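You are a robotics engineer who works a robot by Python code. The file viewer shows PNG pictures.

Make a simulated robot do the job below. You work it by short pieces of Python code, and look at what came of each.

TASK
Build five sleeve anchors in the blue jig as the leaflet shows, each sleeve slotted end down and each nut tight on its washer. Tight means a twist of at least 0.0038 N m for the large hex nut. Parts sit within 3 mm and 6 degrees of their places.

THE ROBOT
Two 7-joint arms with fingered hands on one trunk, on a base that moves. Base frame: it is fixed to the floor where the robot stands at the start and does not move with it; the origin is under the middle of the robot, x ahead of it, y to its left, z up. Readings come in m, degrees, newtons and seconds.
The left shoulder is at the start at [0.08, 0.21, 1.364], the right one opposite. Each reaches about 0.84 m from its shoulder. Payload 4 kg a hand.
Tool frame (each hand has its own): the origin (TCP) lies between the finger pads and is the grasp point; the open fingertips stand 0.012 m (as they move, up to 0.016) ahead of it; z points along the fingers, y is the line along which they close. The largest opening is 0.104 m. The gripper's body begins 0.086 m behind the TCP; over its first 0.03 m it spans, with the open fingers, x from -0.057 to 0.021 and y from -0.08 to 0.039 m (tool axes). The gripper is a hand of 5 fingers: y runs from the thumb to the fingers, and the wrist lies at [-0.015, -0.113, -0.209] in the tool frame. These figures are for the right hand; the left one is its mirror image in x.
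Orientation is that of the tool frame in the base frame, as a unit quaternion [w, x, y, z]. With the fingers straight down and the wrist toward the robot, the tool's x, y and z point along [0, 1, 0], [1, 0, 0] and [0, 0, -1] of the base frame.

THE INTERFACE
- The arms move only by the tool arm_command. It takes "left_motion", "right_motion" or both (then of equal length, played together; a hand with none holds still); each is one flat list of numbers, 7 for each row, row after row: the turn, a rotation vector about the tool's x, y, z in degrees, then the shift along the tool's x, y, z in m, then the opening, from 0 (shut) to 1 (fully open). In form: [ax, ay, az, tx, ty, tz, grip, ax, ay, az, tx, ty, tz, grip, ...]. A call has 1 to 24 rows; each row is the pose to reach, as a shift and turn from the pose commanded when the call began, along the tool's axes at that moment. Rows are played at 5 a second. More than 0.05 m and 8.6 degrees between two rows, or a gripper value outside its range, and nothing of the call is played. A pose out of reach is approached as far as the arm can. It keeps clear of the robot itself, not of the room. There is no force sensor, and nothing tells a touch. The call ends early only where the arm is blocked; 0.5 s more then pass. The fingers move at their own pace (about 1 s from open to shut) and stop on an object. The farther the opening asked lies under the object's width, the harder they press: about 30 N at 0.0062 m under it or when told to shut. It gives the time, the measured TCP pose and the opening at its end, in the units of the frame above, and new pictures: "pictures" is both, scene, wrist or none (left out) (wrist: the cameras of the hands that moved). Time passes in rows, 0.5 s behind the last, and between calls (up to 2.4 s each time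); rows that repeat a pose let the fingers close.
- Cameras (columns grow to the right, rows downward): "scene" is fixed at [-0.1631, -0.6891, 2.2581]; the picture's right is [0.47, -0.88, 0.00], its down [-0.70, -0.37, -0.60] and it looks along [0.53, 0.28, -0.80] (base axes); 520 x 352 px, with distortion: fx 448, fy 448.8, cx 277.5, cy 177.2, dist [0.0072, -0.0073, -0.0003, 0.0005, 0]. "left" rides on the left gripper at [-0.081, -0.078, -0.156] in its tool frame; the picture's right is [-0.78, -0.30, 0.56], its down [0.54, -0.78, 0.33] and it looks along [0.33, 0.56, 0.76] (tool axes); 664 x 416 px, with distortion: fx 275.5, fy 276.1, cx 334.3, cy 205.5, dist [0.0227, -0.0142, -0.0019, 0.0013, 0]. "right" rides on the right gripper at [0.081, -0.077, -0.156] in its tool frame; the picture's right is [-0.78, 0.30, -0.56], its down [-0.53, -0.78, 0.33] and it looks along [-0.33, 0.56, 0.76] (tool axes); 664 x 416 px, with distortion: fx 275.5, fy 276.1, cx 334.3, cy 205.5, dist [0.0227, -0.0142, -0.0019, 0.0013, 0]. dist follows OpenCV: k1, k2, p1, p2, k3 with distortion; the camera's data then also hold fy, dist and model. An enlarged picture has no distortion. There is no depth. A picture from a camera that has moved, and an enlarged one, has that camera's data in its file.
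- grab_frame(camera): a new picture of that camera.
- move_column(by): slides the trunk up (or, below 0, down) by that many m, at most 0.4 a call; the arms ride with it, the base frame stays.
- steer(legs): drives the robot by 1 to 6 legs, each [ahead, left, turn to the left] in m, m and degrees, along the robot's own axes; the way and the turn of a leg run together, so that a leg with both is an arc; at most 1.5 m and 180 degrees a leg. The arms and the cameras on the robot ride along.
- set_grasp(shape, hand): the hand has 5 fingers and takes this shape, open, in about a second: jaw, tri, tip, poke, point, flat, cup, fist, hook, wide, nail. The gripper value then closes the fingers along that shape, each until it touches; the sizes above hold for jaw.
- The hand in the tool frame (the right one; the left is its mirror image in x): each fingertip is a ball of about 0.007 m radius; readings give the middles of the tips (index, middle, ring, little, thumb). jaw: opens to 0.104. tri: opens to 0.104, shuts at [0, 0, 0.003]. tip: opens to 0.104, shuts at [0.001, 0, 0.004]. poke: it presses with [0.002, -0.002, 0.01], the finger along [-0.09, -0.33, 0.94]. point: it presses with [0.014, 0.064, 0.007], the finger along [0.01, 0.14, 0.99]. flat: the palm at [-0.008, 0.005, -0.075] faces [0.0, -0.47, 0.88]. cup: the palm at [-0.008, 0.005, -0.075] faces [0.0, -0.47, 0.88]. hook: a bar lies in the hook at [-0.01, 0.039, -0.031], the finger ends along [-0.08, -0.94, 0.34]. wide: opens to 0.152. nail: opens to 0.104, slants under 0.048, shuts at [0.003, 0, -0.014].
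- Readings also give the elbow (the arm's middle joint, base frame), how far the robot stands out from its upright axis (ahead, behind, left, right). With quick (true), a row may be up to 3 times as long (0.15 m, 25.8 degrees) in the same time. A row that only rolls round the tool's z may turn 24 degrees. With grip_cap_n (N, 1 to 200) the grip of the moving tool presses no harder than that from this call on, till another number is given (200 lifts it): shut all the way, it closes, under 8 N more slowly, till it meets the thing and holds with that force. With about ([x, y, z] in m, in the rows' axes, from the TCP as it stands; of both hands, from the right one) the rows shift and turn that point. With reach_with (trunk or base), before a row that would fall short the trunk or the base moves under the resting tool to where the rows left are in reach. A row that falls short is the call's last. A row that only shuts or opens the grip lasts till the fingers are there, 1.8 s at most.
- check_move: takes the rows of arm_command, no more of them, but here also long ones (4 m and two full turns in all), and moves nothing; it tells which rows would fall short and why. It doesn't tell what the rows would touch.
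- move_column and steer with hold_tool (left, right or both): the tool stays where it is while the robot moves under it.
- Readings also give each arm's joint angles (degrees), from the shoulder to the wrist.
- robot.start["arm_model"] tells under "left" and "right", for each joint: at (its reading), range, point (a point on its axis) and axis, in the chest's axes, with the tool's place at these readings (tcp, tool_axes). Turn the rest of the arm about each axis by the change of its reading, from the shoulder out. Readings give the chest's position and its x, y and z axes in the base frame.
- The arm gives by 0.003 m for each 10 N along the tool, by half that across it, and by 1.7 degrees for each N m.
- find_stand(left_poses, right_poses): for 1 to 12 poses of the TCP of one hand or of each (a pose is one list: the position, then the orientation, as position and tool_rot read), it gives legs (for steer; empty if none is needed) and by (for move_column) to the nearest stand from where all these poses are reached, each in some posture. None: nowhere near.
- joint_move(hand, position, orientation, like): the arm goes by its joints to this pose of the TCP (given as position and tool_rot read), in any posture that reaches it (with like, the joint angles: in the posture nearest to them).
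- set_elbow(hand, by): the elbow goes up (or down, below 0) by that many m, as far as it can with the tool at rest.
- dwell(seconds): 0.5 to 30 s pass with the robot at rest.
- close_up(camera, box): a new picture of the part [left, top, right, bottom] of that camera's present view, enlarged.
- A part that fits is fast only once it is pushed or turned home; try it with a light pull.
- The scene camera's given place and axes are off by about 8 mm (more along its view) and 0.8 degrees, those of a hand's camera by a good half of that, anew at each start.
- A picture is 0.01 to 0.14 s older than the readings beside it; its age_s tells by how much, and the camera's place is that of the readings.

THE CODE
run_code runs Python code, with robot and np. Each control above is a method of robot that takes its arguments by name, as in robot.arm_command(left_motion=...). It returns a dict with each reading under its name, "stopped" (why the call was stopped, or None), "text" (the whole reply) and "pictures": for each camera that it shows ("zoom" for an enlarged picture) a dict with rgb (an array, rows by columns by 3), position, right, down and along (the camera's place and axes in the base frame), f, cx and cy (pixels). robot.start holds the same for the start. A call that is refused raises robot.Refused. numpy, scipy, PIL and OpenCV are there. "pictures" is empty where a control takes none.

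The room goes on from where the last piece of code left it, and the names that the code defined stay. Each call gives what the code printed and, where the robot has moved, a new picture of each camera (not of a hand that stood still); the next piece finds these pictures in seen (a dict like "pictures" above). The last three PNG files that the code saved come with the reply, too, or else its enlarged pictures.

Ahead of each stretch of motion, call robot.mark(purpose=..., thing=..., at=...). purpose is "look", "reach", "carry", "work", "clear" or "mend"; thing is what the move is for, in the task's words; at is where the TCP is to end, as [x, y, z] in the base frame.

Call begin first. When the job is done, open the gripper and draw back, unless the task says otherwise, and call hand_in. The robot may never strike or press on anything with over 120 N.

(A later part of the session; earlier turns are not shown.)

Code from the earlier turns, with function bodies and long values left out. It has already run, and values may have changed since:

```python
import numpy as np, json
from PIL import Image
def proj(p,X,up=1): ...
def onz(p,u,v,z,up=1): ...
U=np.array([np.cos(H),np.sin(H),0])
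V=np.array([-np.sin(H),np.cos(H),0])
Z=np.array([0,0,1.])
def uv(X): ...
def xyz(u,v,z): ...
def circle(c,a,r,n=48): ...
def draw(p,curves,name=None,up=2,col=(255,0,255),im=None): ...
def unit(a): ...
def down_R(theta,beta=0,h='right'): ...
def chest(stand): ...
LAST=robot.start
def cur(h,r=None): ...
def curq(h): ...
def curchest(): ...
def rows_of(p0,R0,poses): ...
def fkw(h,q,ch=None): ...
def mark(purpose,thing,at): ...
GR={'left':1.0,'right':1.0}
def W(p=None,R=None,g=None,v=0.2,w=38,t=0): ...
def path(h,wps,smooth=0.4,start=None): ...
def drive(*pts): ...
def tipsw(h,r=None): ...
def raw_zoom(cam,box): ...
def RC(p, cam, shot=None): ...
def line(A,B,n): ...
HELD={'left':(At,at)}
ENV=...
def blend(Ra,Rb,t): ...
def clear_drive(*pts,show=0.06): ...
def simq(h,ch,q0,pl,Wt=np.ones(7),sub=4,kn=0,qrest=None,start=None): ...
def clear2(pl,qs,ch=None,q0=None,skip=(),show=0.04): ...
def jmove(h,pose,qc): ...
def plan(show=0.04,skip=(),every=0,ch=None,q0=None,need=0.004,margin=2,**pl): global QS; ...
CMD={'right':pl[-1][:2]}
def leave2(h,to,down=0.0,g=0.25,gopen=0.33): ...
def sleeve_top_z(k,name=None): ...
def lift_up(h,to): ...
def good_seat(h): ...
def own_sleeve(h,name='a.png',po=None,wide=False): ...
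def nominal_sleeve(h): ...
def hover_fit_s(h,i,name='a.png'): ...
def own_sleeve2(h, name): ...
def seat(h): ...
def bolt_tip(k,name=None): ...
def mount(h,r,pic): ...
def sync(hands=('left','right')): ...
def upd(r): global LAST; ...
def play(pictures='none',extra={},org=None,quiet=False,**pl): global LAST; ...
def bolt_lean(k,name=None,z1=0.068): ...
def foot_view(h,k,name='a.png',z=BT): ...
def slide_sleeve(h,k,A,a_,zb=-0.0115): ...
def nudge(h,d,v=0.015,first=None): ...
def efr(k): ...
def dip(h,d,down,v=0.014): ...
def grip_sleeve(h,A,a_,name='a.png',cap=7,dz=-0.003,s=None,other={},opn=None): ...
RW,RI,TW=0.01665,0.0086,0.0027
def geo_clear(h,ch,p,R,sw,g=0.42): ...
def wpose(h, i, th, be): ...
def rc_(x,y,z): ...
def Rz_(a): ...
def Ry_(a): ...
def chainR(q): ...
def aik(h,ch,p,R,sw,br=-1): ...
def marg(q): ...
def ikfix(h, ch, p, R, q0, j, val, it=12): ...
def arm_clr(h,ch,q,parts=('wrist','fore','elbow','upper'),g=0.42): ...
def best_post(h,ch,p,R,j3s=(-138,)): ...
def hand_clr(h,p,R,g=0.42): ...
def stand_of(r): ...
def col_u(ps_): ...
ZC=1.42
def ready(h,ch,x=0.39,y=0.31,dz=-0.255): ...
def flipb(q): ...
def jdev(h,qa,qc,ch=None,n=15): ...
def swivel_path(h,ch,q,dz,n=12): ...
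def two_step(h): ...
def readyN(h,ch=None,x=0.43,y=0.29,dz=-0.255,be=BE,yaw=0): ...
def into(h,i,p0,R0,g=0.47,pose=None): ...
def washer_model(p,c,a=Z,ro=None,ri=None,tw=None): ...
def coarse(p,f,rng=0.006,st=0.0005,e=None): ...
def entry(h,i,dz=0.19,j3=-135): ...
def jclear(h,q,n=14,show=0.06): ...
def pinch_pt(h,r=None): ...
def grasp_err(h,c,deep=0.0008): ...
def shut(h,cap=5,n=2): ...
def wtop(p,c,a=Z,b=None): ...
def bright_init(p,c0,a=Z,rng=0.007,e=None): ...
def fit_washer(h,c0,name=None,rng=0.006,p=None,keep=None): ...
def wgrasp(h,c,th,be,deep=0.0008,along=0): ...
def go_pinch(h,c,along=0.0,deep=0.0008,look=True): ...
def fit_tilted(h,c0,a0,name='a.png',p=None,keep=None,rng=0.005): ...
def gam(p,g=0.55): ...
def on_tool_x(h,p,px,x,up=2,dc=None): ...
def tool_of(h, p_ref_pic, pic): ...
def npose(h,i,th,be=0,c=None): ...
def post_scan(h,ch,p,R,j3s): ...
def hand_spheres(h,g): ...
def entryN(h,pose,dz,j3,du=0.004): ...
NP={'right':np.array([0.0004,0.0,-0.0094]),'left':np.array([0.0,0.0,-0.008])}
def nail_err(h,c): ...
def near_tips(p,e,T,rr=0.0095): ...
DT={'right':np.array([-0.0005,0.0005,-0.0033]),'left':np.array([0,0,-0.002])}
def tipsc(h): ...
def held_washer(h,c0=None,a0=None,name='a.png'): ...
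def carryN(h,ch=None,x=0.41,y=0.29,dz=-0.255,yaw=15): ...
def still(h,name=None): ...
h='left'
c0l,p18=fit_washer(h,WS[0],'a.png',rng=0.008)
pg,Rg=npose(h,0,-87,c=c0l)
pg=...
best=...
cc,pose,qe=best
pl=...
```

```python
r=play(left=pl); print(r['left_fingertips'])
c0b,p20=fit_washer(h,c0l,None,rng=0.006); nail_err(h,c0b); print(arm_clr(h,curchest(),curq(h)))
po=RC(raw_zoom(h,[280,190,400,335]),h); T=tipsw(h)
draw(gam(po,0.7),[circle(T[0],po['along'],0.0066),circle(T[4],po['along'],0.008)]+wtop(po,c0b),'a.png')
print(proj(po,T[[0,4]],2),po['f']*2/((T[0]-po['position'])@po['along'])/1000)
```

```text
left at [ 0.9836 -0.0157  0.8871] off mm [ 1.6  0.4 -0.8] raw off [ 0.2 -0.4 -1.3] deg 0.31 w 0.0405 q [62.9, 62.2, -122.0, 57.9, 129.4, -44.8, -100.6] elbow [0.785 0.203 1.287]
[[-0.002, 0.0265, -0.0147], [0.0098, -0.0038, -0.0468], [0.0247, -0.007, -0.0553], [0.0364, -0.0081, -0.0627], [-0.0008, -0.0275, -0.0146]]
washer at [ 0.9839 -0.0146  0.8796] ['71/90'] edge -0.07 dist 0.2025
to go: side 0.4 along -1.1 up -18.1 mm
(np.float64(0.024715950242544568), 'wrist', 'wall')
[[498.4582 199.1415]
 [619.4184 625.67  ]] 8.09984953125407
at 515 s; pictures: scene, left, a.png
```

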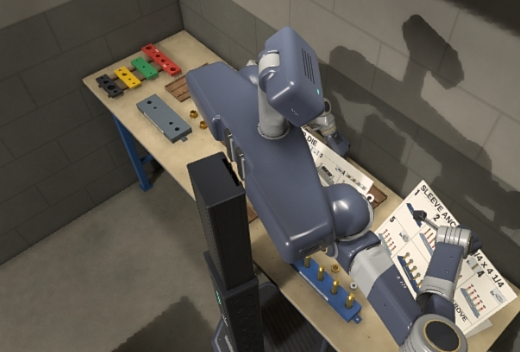

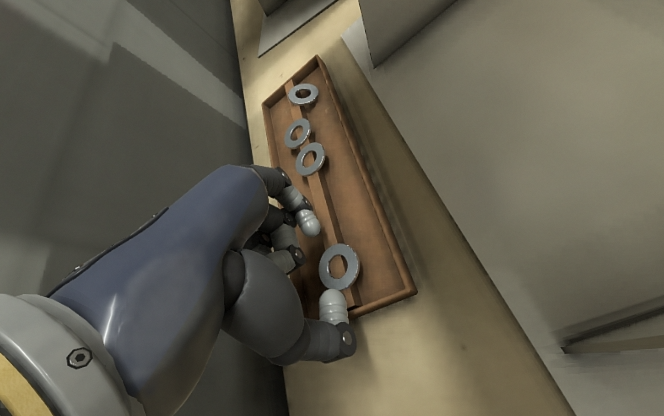

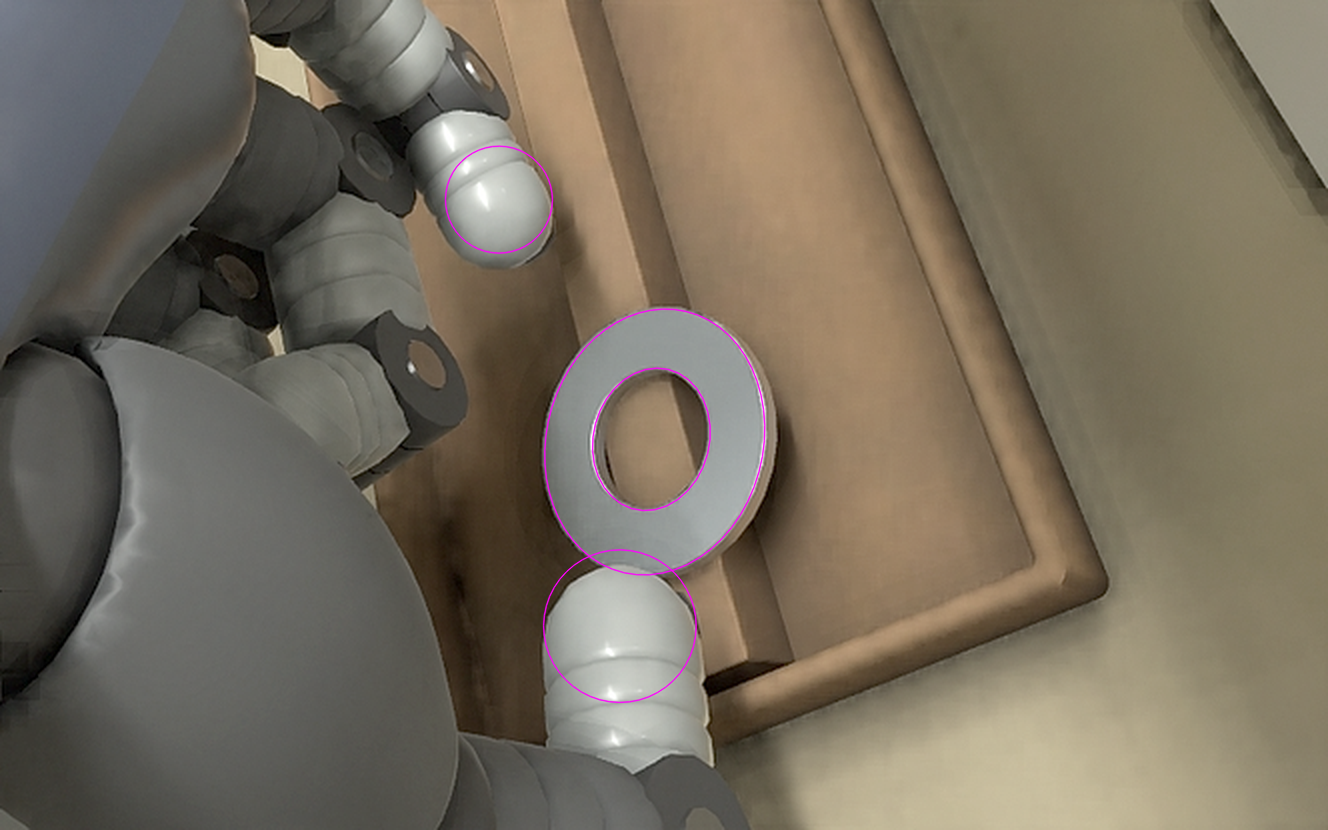

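```python
DT['left']=np.array([-0.0004,-0.0024,-0.0017]); NP['left']=np.array([-0.0018,-0.0029,-0.0083]); NP['right']=np.array([0.0012,0.0,-0.0098])
def land(h,c,press=0.002,side=0.0,along=0.0):
    d=nail_err(h,c); p,R=CMD[h]; y=unit(R[:,1]*[1,1,0]); e=np.cross(y,Z); e*=np.sign(e@R[:,0]); d=d+side*e+along*y
    pl=path(h,[W(p+d*[1,1,0]+0.55*d[2]*Z,v=0.03),W(p+d-press*Z,v=0.02)],start=(p,R,GR[h]))
    r=play(**{h:pl},org=CMD); print(r[h+'_fingertips'])
    c2,_=fit_washer(h,c,'a.png',rng=0.004,keep=lambda p,e,n,k:~near_tips(p,e,tipsc(h))); d2=nail_err(h,c2); print('short by %.1f mm'%((press-d2[2])*1000)); return c2,press-d2[2]
c0c,short=land(h,c0b)
```

```text
to go: side 2.2 along 1.8 up -18.5 mm
left at [ 0.9863 -0.0189  0.8695] off mm [ 2.  -1.2  2. ] raw off [ 0.4 -1.2  2. ] deg 0.3 w 0.0407 q [60.7, 59.6, -121.3, 53.1, 130.8, -45.2, -103.6] elbow [0.789 0.195 1.275]
[[-0.0019, 0.0271, -0.015], [0.0098, -0.0038, -0.0468], [0.0247, -0.007, -0.0553], [0.0364, -0.0081, -0.0627], [-0.0008, -0.0275, -0.0146]]
washer at [ 0.984  -0.0159  0.8799] ['80/90'] edge -0.09 dist 0.1861
to go: side -0.3 along -0.2 up -0.5 mm
short by 2.5 mm
at 516 s; pictures: scene, left, a.png
```

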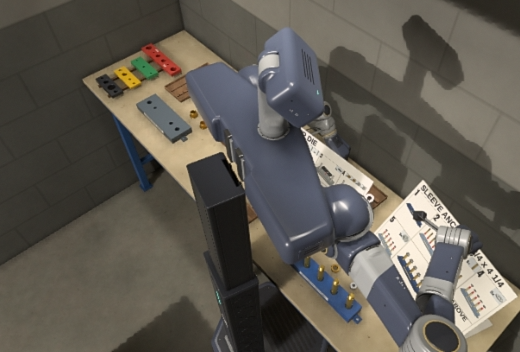

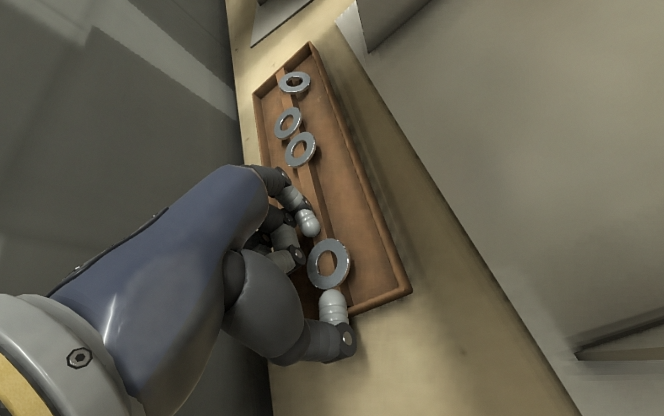

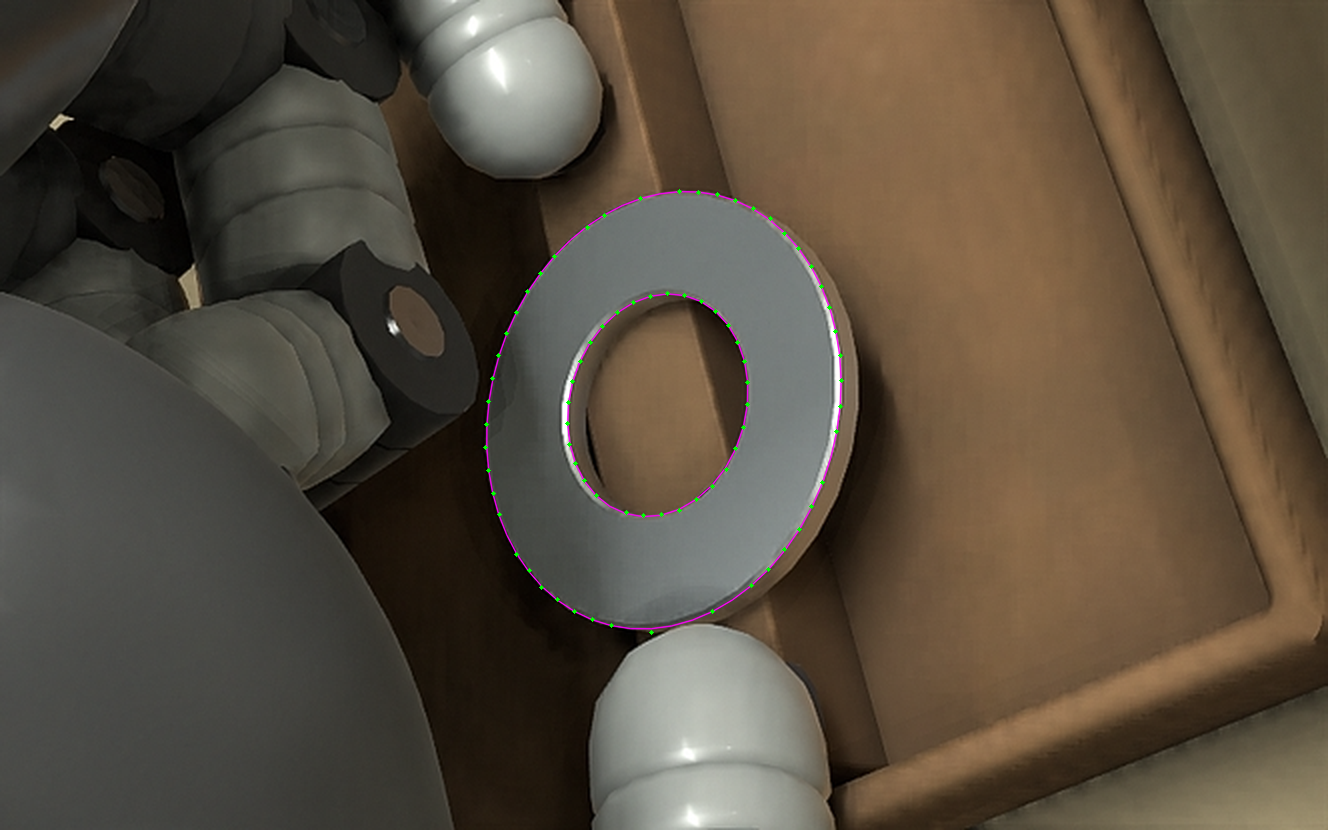

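```python
def pinch_lift(h,c,short):
    p,R=CMD[h]; p=p+max(short-0.0017,0)*Z
    r=play(**{h:[(p,R,0.0)]*2},org=CMD,extra=dict(grip_cap_n=5)); print(r[h+'_fingertips'])
    c1,a=held_washer(h,c,Z,name=None)
    if not 0.024<LAST[h+'_grip_width']<0.031: return False
    pl=path(h,[W(p+0.005*Z,v=0.012)],start=(p,R,0.0)); mark('carry','washer',pl[-1][0]); r=play(**{h:pl},org=CMD)
    c2,a=held_washer(h); print('rose %.1f mm'%((c2-c1)[2]*1000)); return (c2-c1)[2]>0.0015
print(pinch_lift(h,c0c,short))
```

```text
left at [ 0.9864 -0.0187  0.8704] off mm [ 2.1 -0.9  2.1] raw off [ 2.4 -1.   0.6] deg 0.26 w 0.0283 q [60.7, 59.6, -121.2, 53.1, 130.9, -45.3, -103.6] elbow [0.785 0.191 1.275]
[[-0.0016, 0.0208, -0.0144], [0.0098, -0.0038, -0.0468], [0.0247, -0.007, -0.0553], [0.0364, -0.0081, -0.0627], [-0.0024, -0.0224, -0.0155]]
left washer ['69/90'] [ 0.9836 -0.0166  0.8804] in tool [ -2.7  -2.2 -10. ] tilt u,v [0. 0.] tips: up [7.4, 8.5] r [20.6, 22.6] w 0.0283
left at [ 0.9847 -0.0168  0.8702] off mm [ 0.4  1.  -3.1] raw off [ 1.5 -0.1 -1.6] deg 0.4 w 0.0271 q [61.2, 60.1, -121.5, 54.0, 130.4, -45.1, -103.0] elbow [0.786 0.195 1.278]
left washer ['70/90'] [ 0.9815 -0.0152  0.8796] in tool [-3.1 -1.8 -9.4] tilt u,v [ 0.8 -1.7] tips: up [8.5, 7.8] r [19.8, 22.3] w 0.0271
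rose -0.8 mm
False
at 519 s; pictures: scene, left, a.png
```

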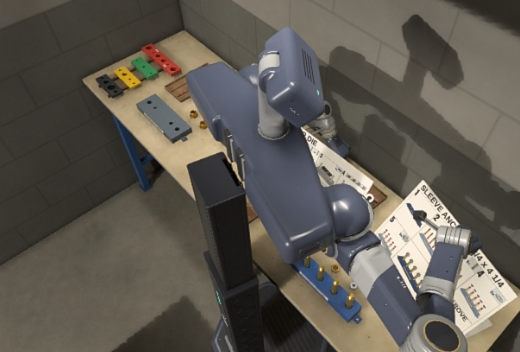

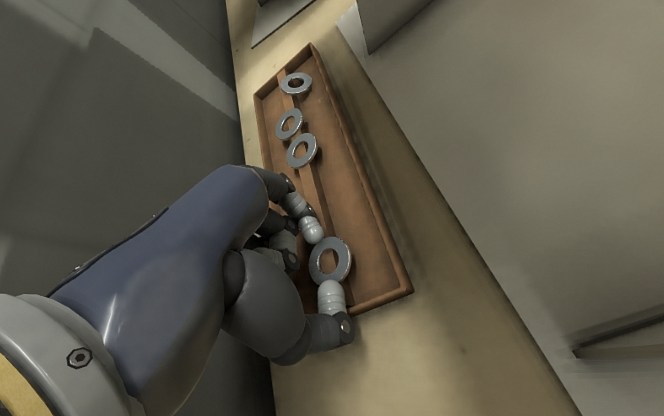

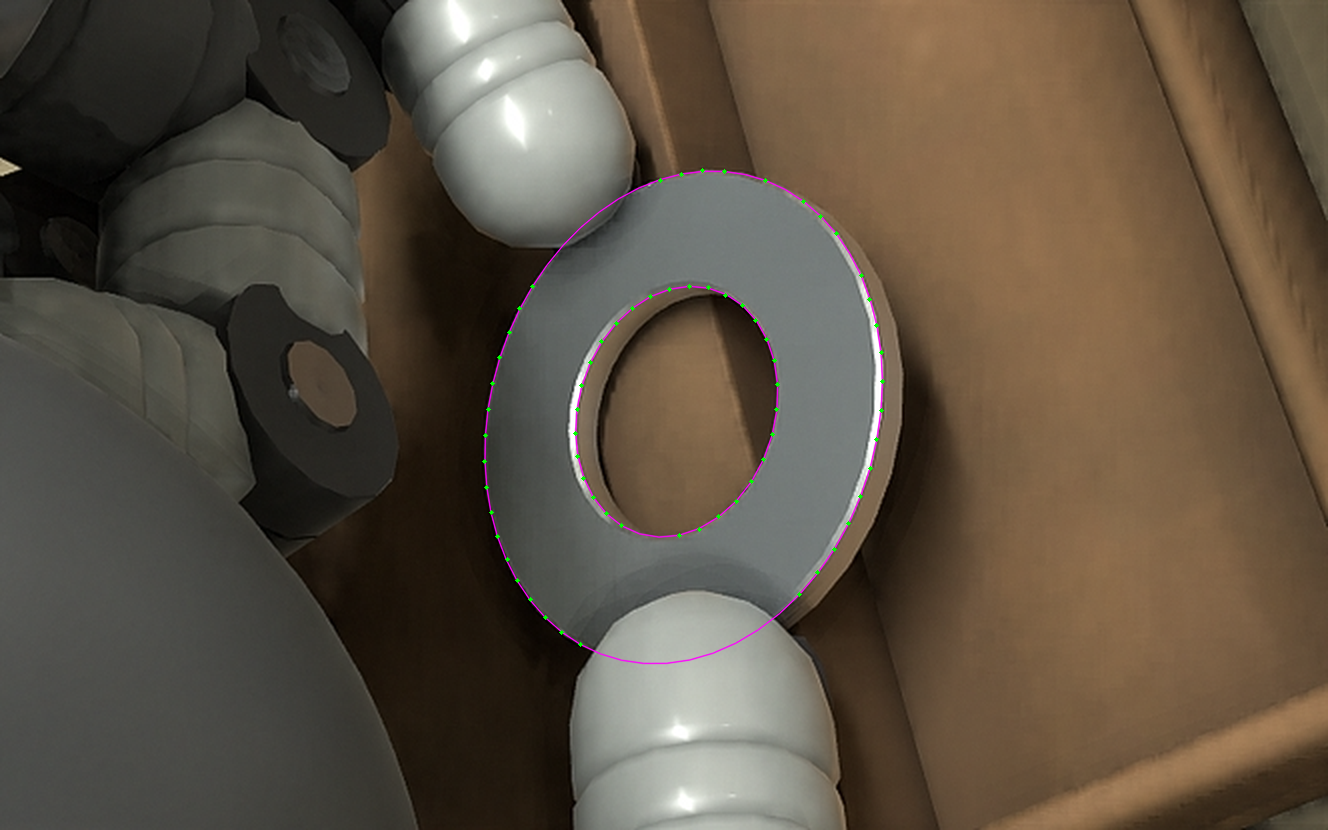

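```python
H3=HELD[h]; p,R=CMD[h]
pl=path(h,[W(p+0.008*Z,v=0.02)],start=(p,R,0.0)); r=play(left=pl,org=CMD); print(r['left_fingertips'])
still(h,'a.png'); still('right')
```

```text
left at [ 0.9864 -0.0174  0.8805] off mm [ 2.1  0.4 -0.8] raw off [ 2.  -1.3 -0.9] deg 0.34 w 0.0272 q [61.8, 61.4, -121.6, 56.0, 129.9, -45.0, -101.5] elbow [0.788 0.198 1.285]
[[-0.0022, 0.0209, -0.0136], [0.0089, -0.0038, -0.0533], [0.0252, -0.0062, -0.0612], [0.0362, -0.0065, -0.0665], [-0.002, -0.0215, -0.0147]]
left in-hand change [-0.1 -0.  -0.2] [-0.7  0.1] ['82/110'] w 0.0272
right in-hand change [-0.  -0.  -0.1] [ 1.5 -0.1] ['75/110'] w 0.0266
at 520 s; pictures: scene, left, a.png
```

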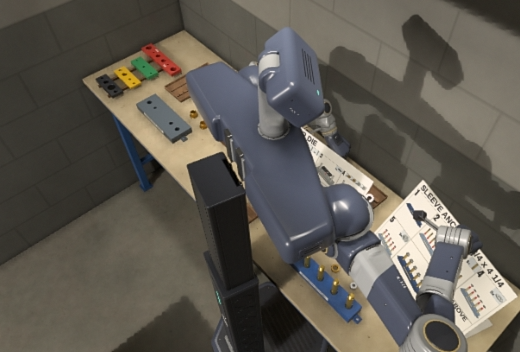

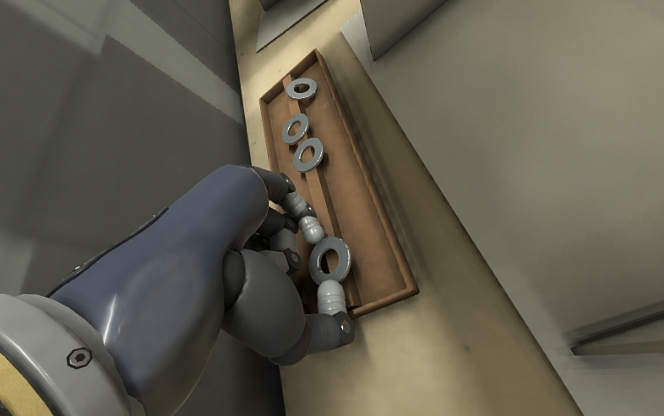

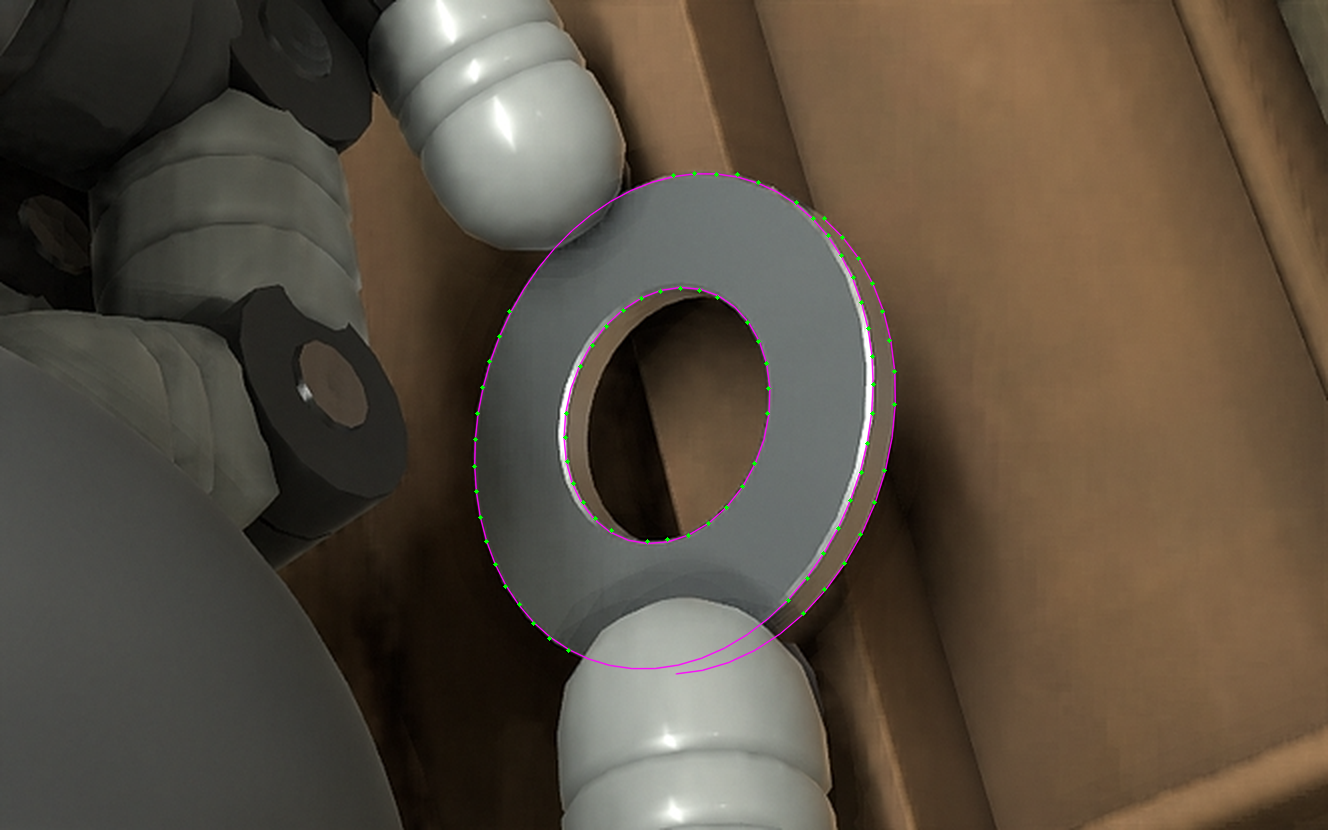

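```python
p,R=CMD[h]; pc_,Rc_=carryN(h,x=0.43,y=0.27,yaw=50)
pl=path(h,[W(p+0.06*Z+0.002*U,v=0.1),W(p+0.14*Z+0.001*U,v=0.15),W(p+0.22*Z+0.3*(pc_-p)*[1,1,0],blend(R,Rc_,0.35),v=0.16,w=30),W(pc_,Rc_,v=0.16,w=30)],start=(p,R,0.0))
SP=(0.21,-0.322,0)
if plan(left=pl):
    mark('carry','washer',pc_); play(left=pl,org=CMD)
    if still(h)>50 and clear_drive(SP)>0.015:
        mark('carry','washer',fkw('left',curq('left'),chest((*SP,ZC)))[0]); r=drive(SP); print(uv(cur('right')[0]),uv(cur('left')[0]),r['time_s']); still('left'); still('right')
```

```text
left 13 rows; end q [  74.  109. -117.  105.  136.  -31.  -51.] miss 0.0 limit margin 15.0 (j2 row 12) max step 8.0
clearance: [('left hand card1', 20, 4), ('left wrist wall', 23, 0), ('left hand wall', 26, 3), ('left fore card1', 28, 0), ('left hand table', 32, 0), ('left fore wall', 33, 3)]
13 rows: every row is in reach
STOPPED: stopped in row 1 (left hand): the arm was blocked; the commanded pose is now the measured one
left at [ 1.0001 -0.0099  0.8992] off mm [  28.1   33.3 -263.3] raw off [  28.7   33.  -263.7] deg 22.09 w 0.0271 q [67.5, 39.7, -77.7, 57.7, 79.1, -68.4, -93.4] elbow [0.714 0.148 1.183]
left in-hand change [-0.1  0.1 -0.1] [-1.  -0.1] ['84/110'] w 0.0271
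drive clearance: [('left wrist card1', -52), ('left fore card1', -44), ('left hand card1', -43), ('left hand wall', 15), ('left wrist wall', 18), ('left fore wall', 27), ('left hand nuttray', 44), ('left hand table', 47), ('base leg 0', 55)]
at 523 s; pictures: scene, left, 1108_zoom.png
```

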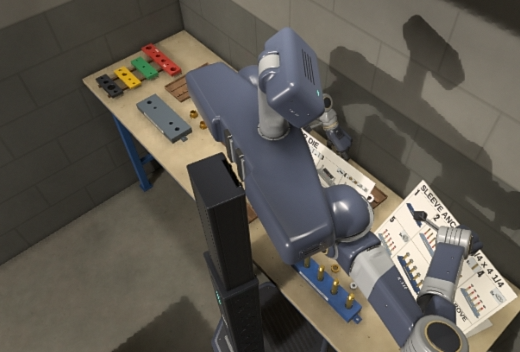

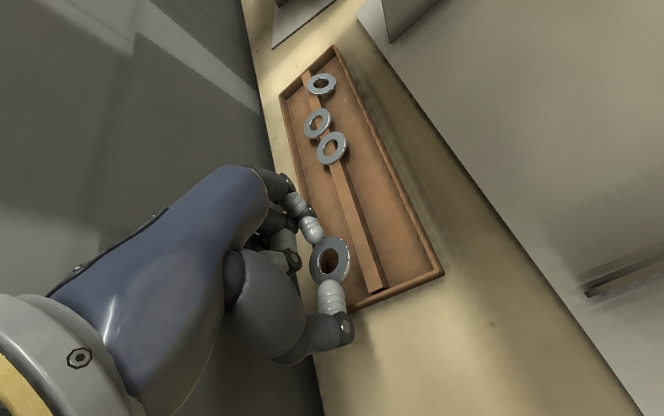

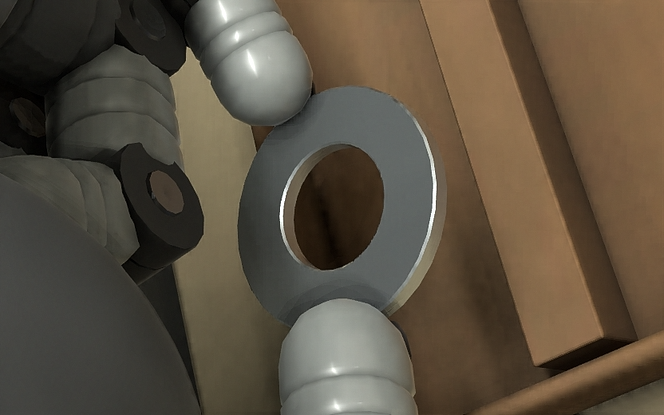

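```python
print(LAST['text'])
print(arm_clr('left',curchest(),curq('left')))
ps=RC(raw_zoom('scene',[290,60,420,220]),'scene'); c_,Rb,hs=ENV['card1']; cor=[c_+Rb@(hs*[a,b,0]) for a,b in ((-1,-1),(-1,1),(1,1),(1,-1),(-1,-1))]
draw(ps,[np.array(cor)],'a.png')
p0s=RC(robot.start['pictures']['scene'],'scene'); now=robot.grab_frame(camera='scene')['pictures']['scene']['rgb']
Image.fromarray(np.hstack([p0s['rgb'][150:260,320:400],now[150:260,320:400]])).resize((1120,770),Image.BICUBIC).save('b.png')
```

```text
time_s: 522.7
left_position: [0.9393, -0.3453, 0.8988]
left_tool_rot: [-0.005, 0.99, -0.143, 0.018]
left_grip_width: 0.0271
left_shape: nail
left_fingertips: [[-0.0016, 0.0197, -0.0149], [0.0089, -0.0038, -0.0533], [0.0252, -0.0062, -0.0612], [0.0362, -0.0065, -0.0665], [-0.002, -0.0215, -0.0147]]
left_joint angles: [67.5, 39.7, -77.7, 57.7, 79.1, -68.4, -93.4]
left_elbow: [0.7229, -0.0998, 1.1829]
right_position: [0.5685, -0.8157, 1.164]
right_tool_rot: [-0.001, 0.817, 0.577, 0.002]
right_grip_width: 0.0266
right_shape: nail
right_fingertips: [[0.002, 0.02, -0.0124], [-0.0076, -0.0026, -0.0571], [-0.0255, -0.0048, -0.0641], [-0.0369, -0.0058, -0.07], [0.0013, -0.022, -0.0144]]
right_joint angles: [86.6, 97.5, -106.0, 121.0, 70.4, -38.2, 29.1]
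right_elbow: [0.1662, -0.8037, 1.4616]
left joints allow a turn about the tool's z of: [100.0, -120.0]
trunk travel left (down, up): [-0.794, 0.046]
robot x, y, heading: [0.3891, -0.3424, -34.5]
stands out: [0.517, 0.27, 0.474, 0.577]
chest position: [0.3919, -0.3456, 1.4195]
chest axes: [[0.8237, -0.5671, -0.0013], [0.5671, 0.8237, 0.0013], [0.0003, -0.0018, 1.0]]
stopped in row 1 (left hand): the arm was blocked; the commanded pose is now the measured one
(np.float64(-0.012153528841353421), 'fore', 'card1')
at 523 s; pictures: a.png, b.png
```

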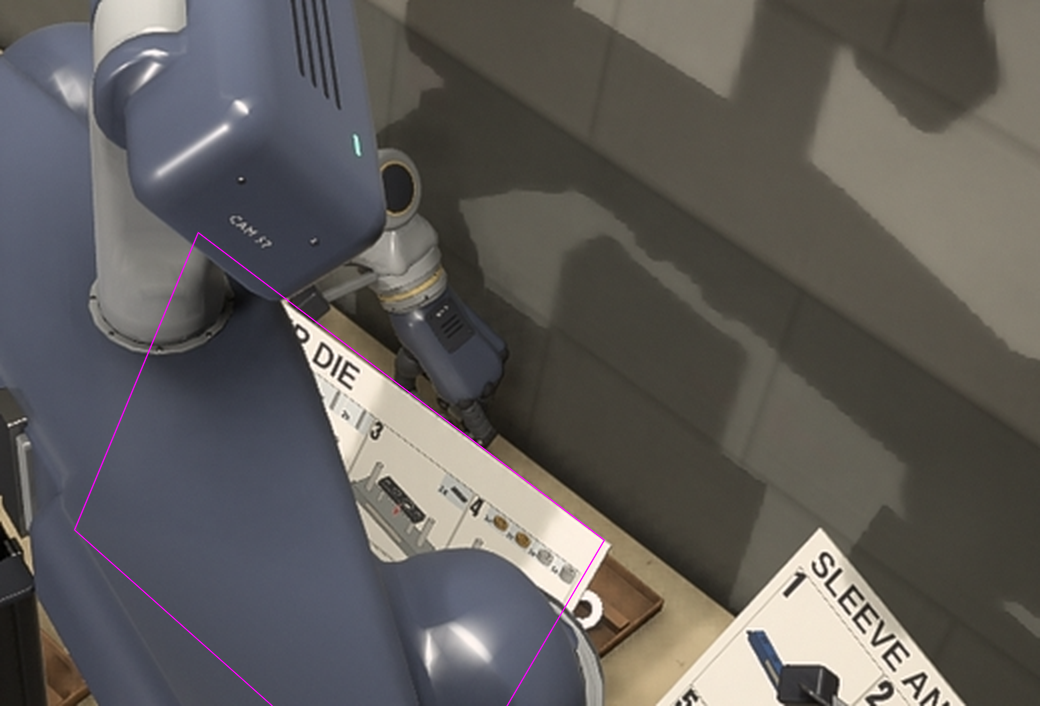

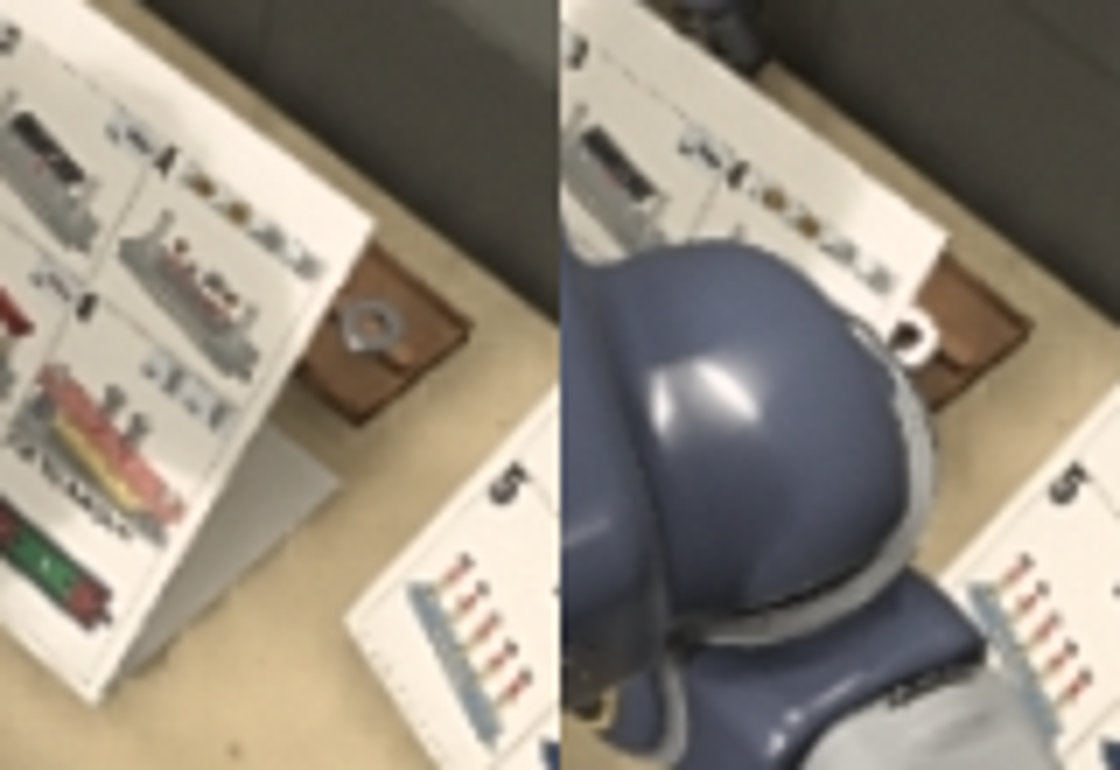

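```python
h='left'
mark('mend','washer',cur(h)[0])
r=upd(robot.set_elbow(hand=h,by=0.14)); CMD[h]=cur(h); print(r['time_s'],r[h+'_joint angles'],uv(r[h+'_elbow']),uv(cur(h)[0]),[l for l in r['text'].split('\n') if 'reach' in l or 'stopped' in l])
print(arm_clr(h,curchest(),curq(h))); still(h)
p,R=cur(h)
pl=path(h,[W(p+0.06*Z-0.008*U,v=0.1)])
rr=robot.check_move(left_motion=rows_of(p,R,pl)); print({k:v for k,v in rr.items() if k!='pictures'})
```

```text
524.5 [58.6, 69.2, -130.8, 58.2, 145.7, -40.2, -107.1] [0.8119 0.2011 1.3226] [ 1.0019 -0.0096  0.8993] []
(np.float64(0.01475514282964456), 'wrist', 'wall')
left in-hand change [-0.2  0.1 -0.1] [-0.8  0.1] ['72/110'] w 0.027
{'stopped': None, 'text': 'every row is in reach\nleft fingertips at the last pose, as now bent (base frame): [[0.925, -0.36, 0.973], [0.941, -0.34, 1.014], [0.956, -0.343, 1.021], [0.967, -0.345, 1.028], [0.937, -0.32, 0.975]]', 'every row is in reach': '', 'left fingertips at the last pose, as now bent (base frame)': [[0.925, -0.36, 0.973], [0.941, -0.34, 1.014], [0.956, -0.343, 1.021], [0.967, -0.345, 1.028], [0.937, -0.32, 0.975]]}
at 525 s; pictures: scene, 1116_zoom.png
```

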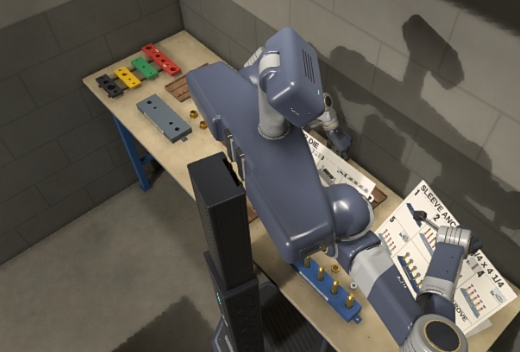

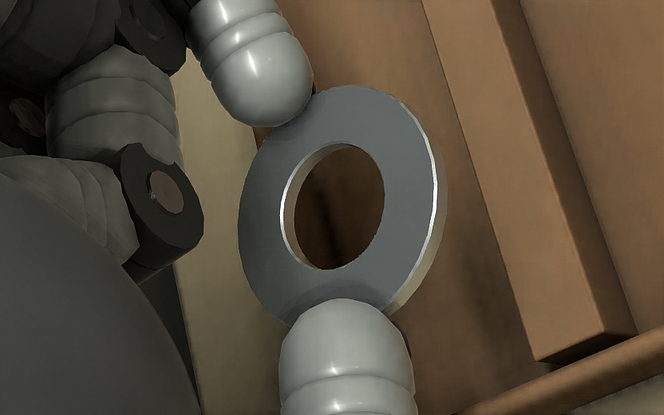

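```python
def post_at(h,pose,j3,seed=None):
    q,e=ikfix(h,curchest(),*pose,curq(h) if seed is None else seed,2,np.radians(j3),30); assert e<1e-3,e; return q
def jpath(h,q,n=12):
    QJ=[curq(h)+(q-curq(h))*t for t in np.linspace(0,1,n)]; R0=cur(h)[1]
    return np.array([np.r_[uv(fkw(h,x)[0]),np.degrees(np.arccos(-fkw(h,x)[1][2,2]))] for x in QJ]).round(3)
pc_,Rc_=carryN(h,x=0.44,y=0.27,yaw=58)
Qs=simq(h,curchest(),curq(h),path(h,[W(pc_,Rc_)]))
for j3 in (-112,-118):
    q=post_at(h,(pc_,Rc_),j3,Qs[-1]); print(np.degrees(q).round(0)); jclear(h,q,n=20,show=0.04)
print(jpath(h,q))
```

```text
[  73.  103. -112.   99.  134.  -41.  -57.]
dev [0.032 0.    0.277] min z 0.9
clearance: [('left hand wall', -10, 8), ('left wrist wall', 7, 5), ('left fore wall', 17, 6)]
[  70.  109. -118.   99.  145.  -37.  -65.]
dev [0.038 0.    0.281] min z 0.9
clearance: [('left hand wall', -13, 8), ('left wrist wall', 5, 5), ('left fore wall', 16, 6)]
[[ 0.999 -0.01   0.9    2.235]
 [ 1.01  -0.011  0.928  2.261]
 [ 1.018 -0.014  0.956  2.447]
 [ 1.024 -0.016  0.984  2.682]
 [ 1.027 -0.019  1.011  2.877]
 [ 1.027 -0.022  1.038  2.972]
 [ 1.025 -0.026  1.063  2.931]
 [ 1.021 -0.029  1.086  2.723]
 [ 1.014 -0.034  1.109  2.328]
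 [ 1.005 -0.038  1.129  1.731]
 [ 0.994 -0.042  1.147  0.918]
 [ 0.981 -0.046  1.163  0.135]]
at 525 s; pictures: none, as the robot has not moved
```

```python
mid=(xyz(0.975,-0.012,1.03),down_R(-84,0,'left'))
qm=post_at(h,mid,-124); print(np.degrees(qm).round(0)); c1_=jclear(h,qm,n=20,show=0.04); print(jpath(h,qm,7))
q=post_at(h,(pc_,Rc_),-114,Qs[-1]); QJ=[qm+(q-qm)*t for t in np.linspace(0,1,14)]; c2_=clear2({h:[(*fkw(h,x),0) for x in QJ]},{h:QJ},show=0.04)
if min(c1_,c2_)>0.01:
    mark('carry','washer',pc_); jmove(h,mid,qm); still(h)
    if jclear(h,q,show=0.04)>0.01: jmove(h,(pc_,Rc_),q); CMD[h]=(pc_,Rc_); still(h)
```

```text
[  70.   86. -124.   84.  136.  -42.  -85.]
dev [0.008 0.    0.133] min z 0.9
clearance: [('left wrist wall', 15, 0), ('left hand wall', 15, 3), ('left hand card1', 22, 11), ('left fore wall', 27, 1)]
[[ 0.999 -0.01   0.9    2.235]
 [ 0.999 -0.011  0.923  1.655]
 [ 0.998 -0.012  0.946  1.296]
 [ 0.994 -0.012  0.968  1.066]
 [ 0.99  -0.013  0.989  0.834]
 [ 0.983 -0.012  1.01   0.499]
 [ 0.975 -0.012  1.03   0.002]]
clearance: [('left hand wall', 23, 8), ('left wrist wall', 40, 4)]
left [ 0.9755 -0.0117  1.0316] [72.4, 82.1, -119.8, 84.1, 127.8, -44.5, -81.2] 526.0
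left in-hand change [ 0.1 -0.1  0.7] [ 1.  -0.7] ['48/110'] w 0.0257
dev [0.011 0.    0.142] min z 1.031
clearance: [('left hand wall', 23, 8)]
left [ 0.9805 -0.0456  1.1643] [73.7, 101.6, -110.1, 99.7, 130.6, -41.8, -55.0] 527.3
left in-hand change [-0.  -0.1  0.5] [-0.3  0.1] ['48/110'] w 0.0257
at 527 s; pictures: scene, left, 1123_zoom.png, 1128_zoom.png
```

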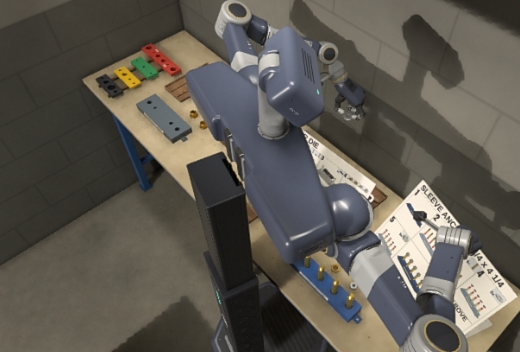

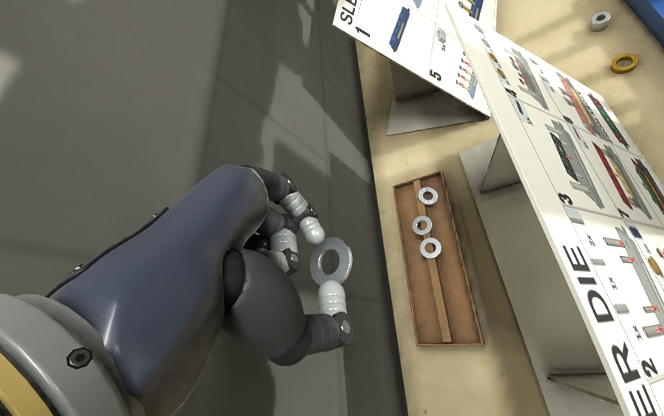

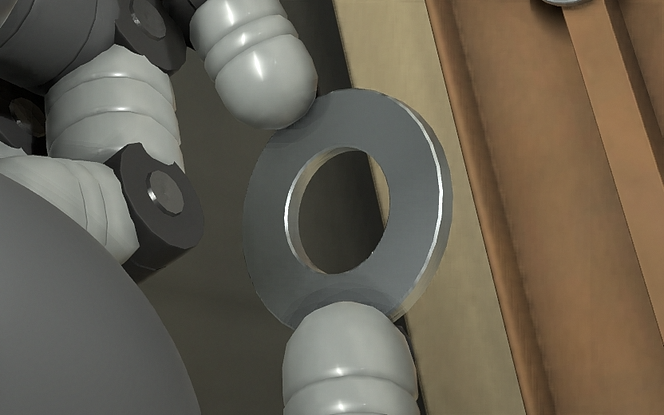

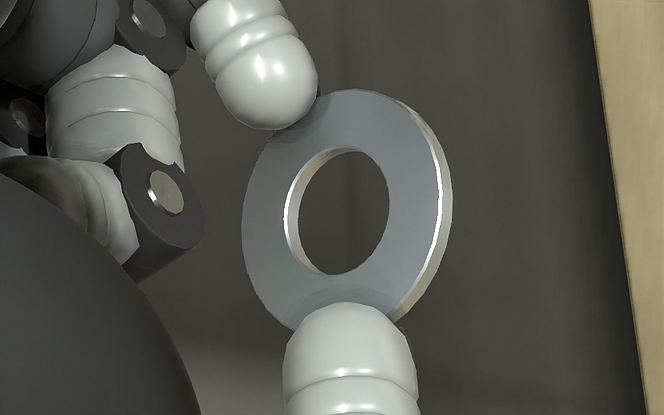

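```python
pf=RC(robot.grab_frame(camera='left')['pictures']['left'],'left')
print([uv(onz(pf,*px,1.126)).round(3) for px in ((446,3),(520,205),(597,414))], uv(onz(ps,611,545,1.125,2)))
c_,Rb,hs=ENV['card1']; draw(pf,[line(c_+Rb@(hs*[-1,1,0]),c_+Rb@(hs*[1,1,0]),20)],'a.png')
ENV['card1']=(c_-0.009*V+0.001*U,Rb,hs+[0.003,0,0]); E_=[ENV[k] for k in ('card1','card2','wall')]
held_washer('left',name='b.png')
if clear_drive(SP)>0.015:
    mark('carry','washer',fkw('left',curq('left'),chest((*SP,ZC)))[0]); r=drive(SP); print(uv(cur('right')[0]),uv(cur('left')[0]),r['time_s']); still('left'); still('right')
```

```text
[array([ 0.859, -0.278,  1.126]), array([ 0.862, -0.066,  1.126]), array([0.864, 0.041, 1.126])] [ 0.8629 -0.2795  1.125 ]
left washer ['66/90'] [ 0.9766 -0.0444  1.1732] in tool [-3.4 -2.3 -8.8] tilt u,v [ 1.4 -0.3] tips: up [8.8, 8.0] r [19.1, 22.1] w 0.0257
drive clearance: [('left hand wall', 30), ('left hand card1', 45), ('base leg 0', 53), ('left wrist wall', 54)]
stand (array([ 0.2069, -0.3217,  1.4189]), np.float64(0.15584510382358263), [0.0843, -0.3726, -19.3])
[ 0.6184 -0.6086  1.163 ] [ 0.6471 -0.0517  1.1618] 530.9
left in-hand change [-0.1  0.2  0.4] [ 0.2 -0.3] ['61/110'] w 0.0254
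right in-hand change [ 0.1  0.2 -0.3] [ 1.5 -1.4] ['61/110'] w 0.0265
at 531 s; pictures: scene, right, left, a.png, b.png
```

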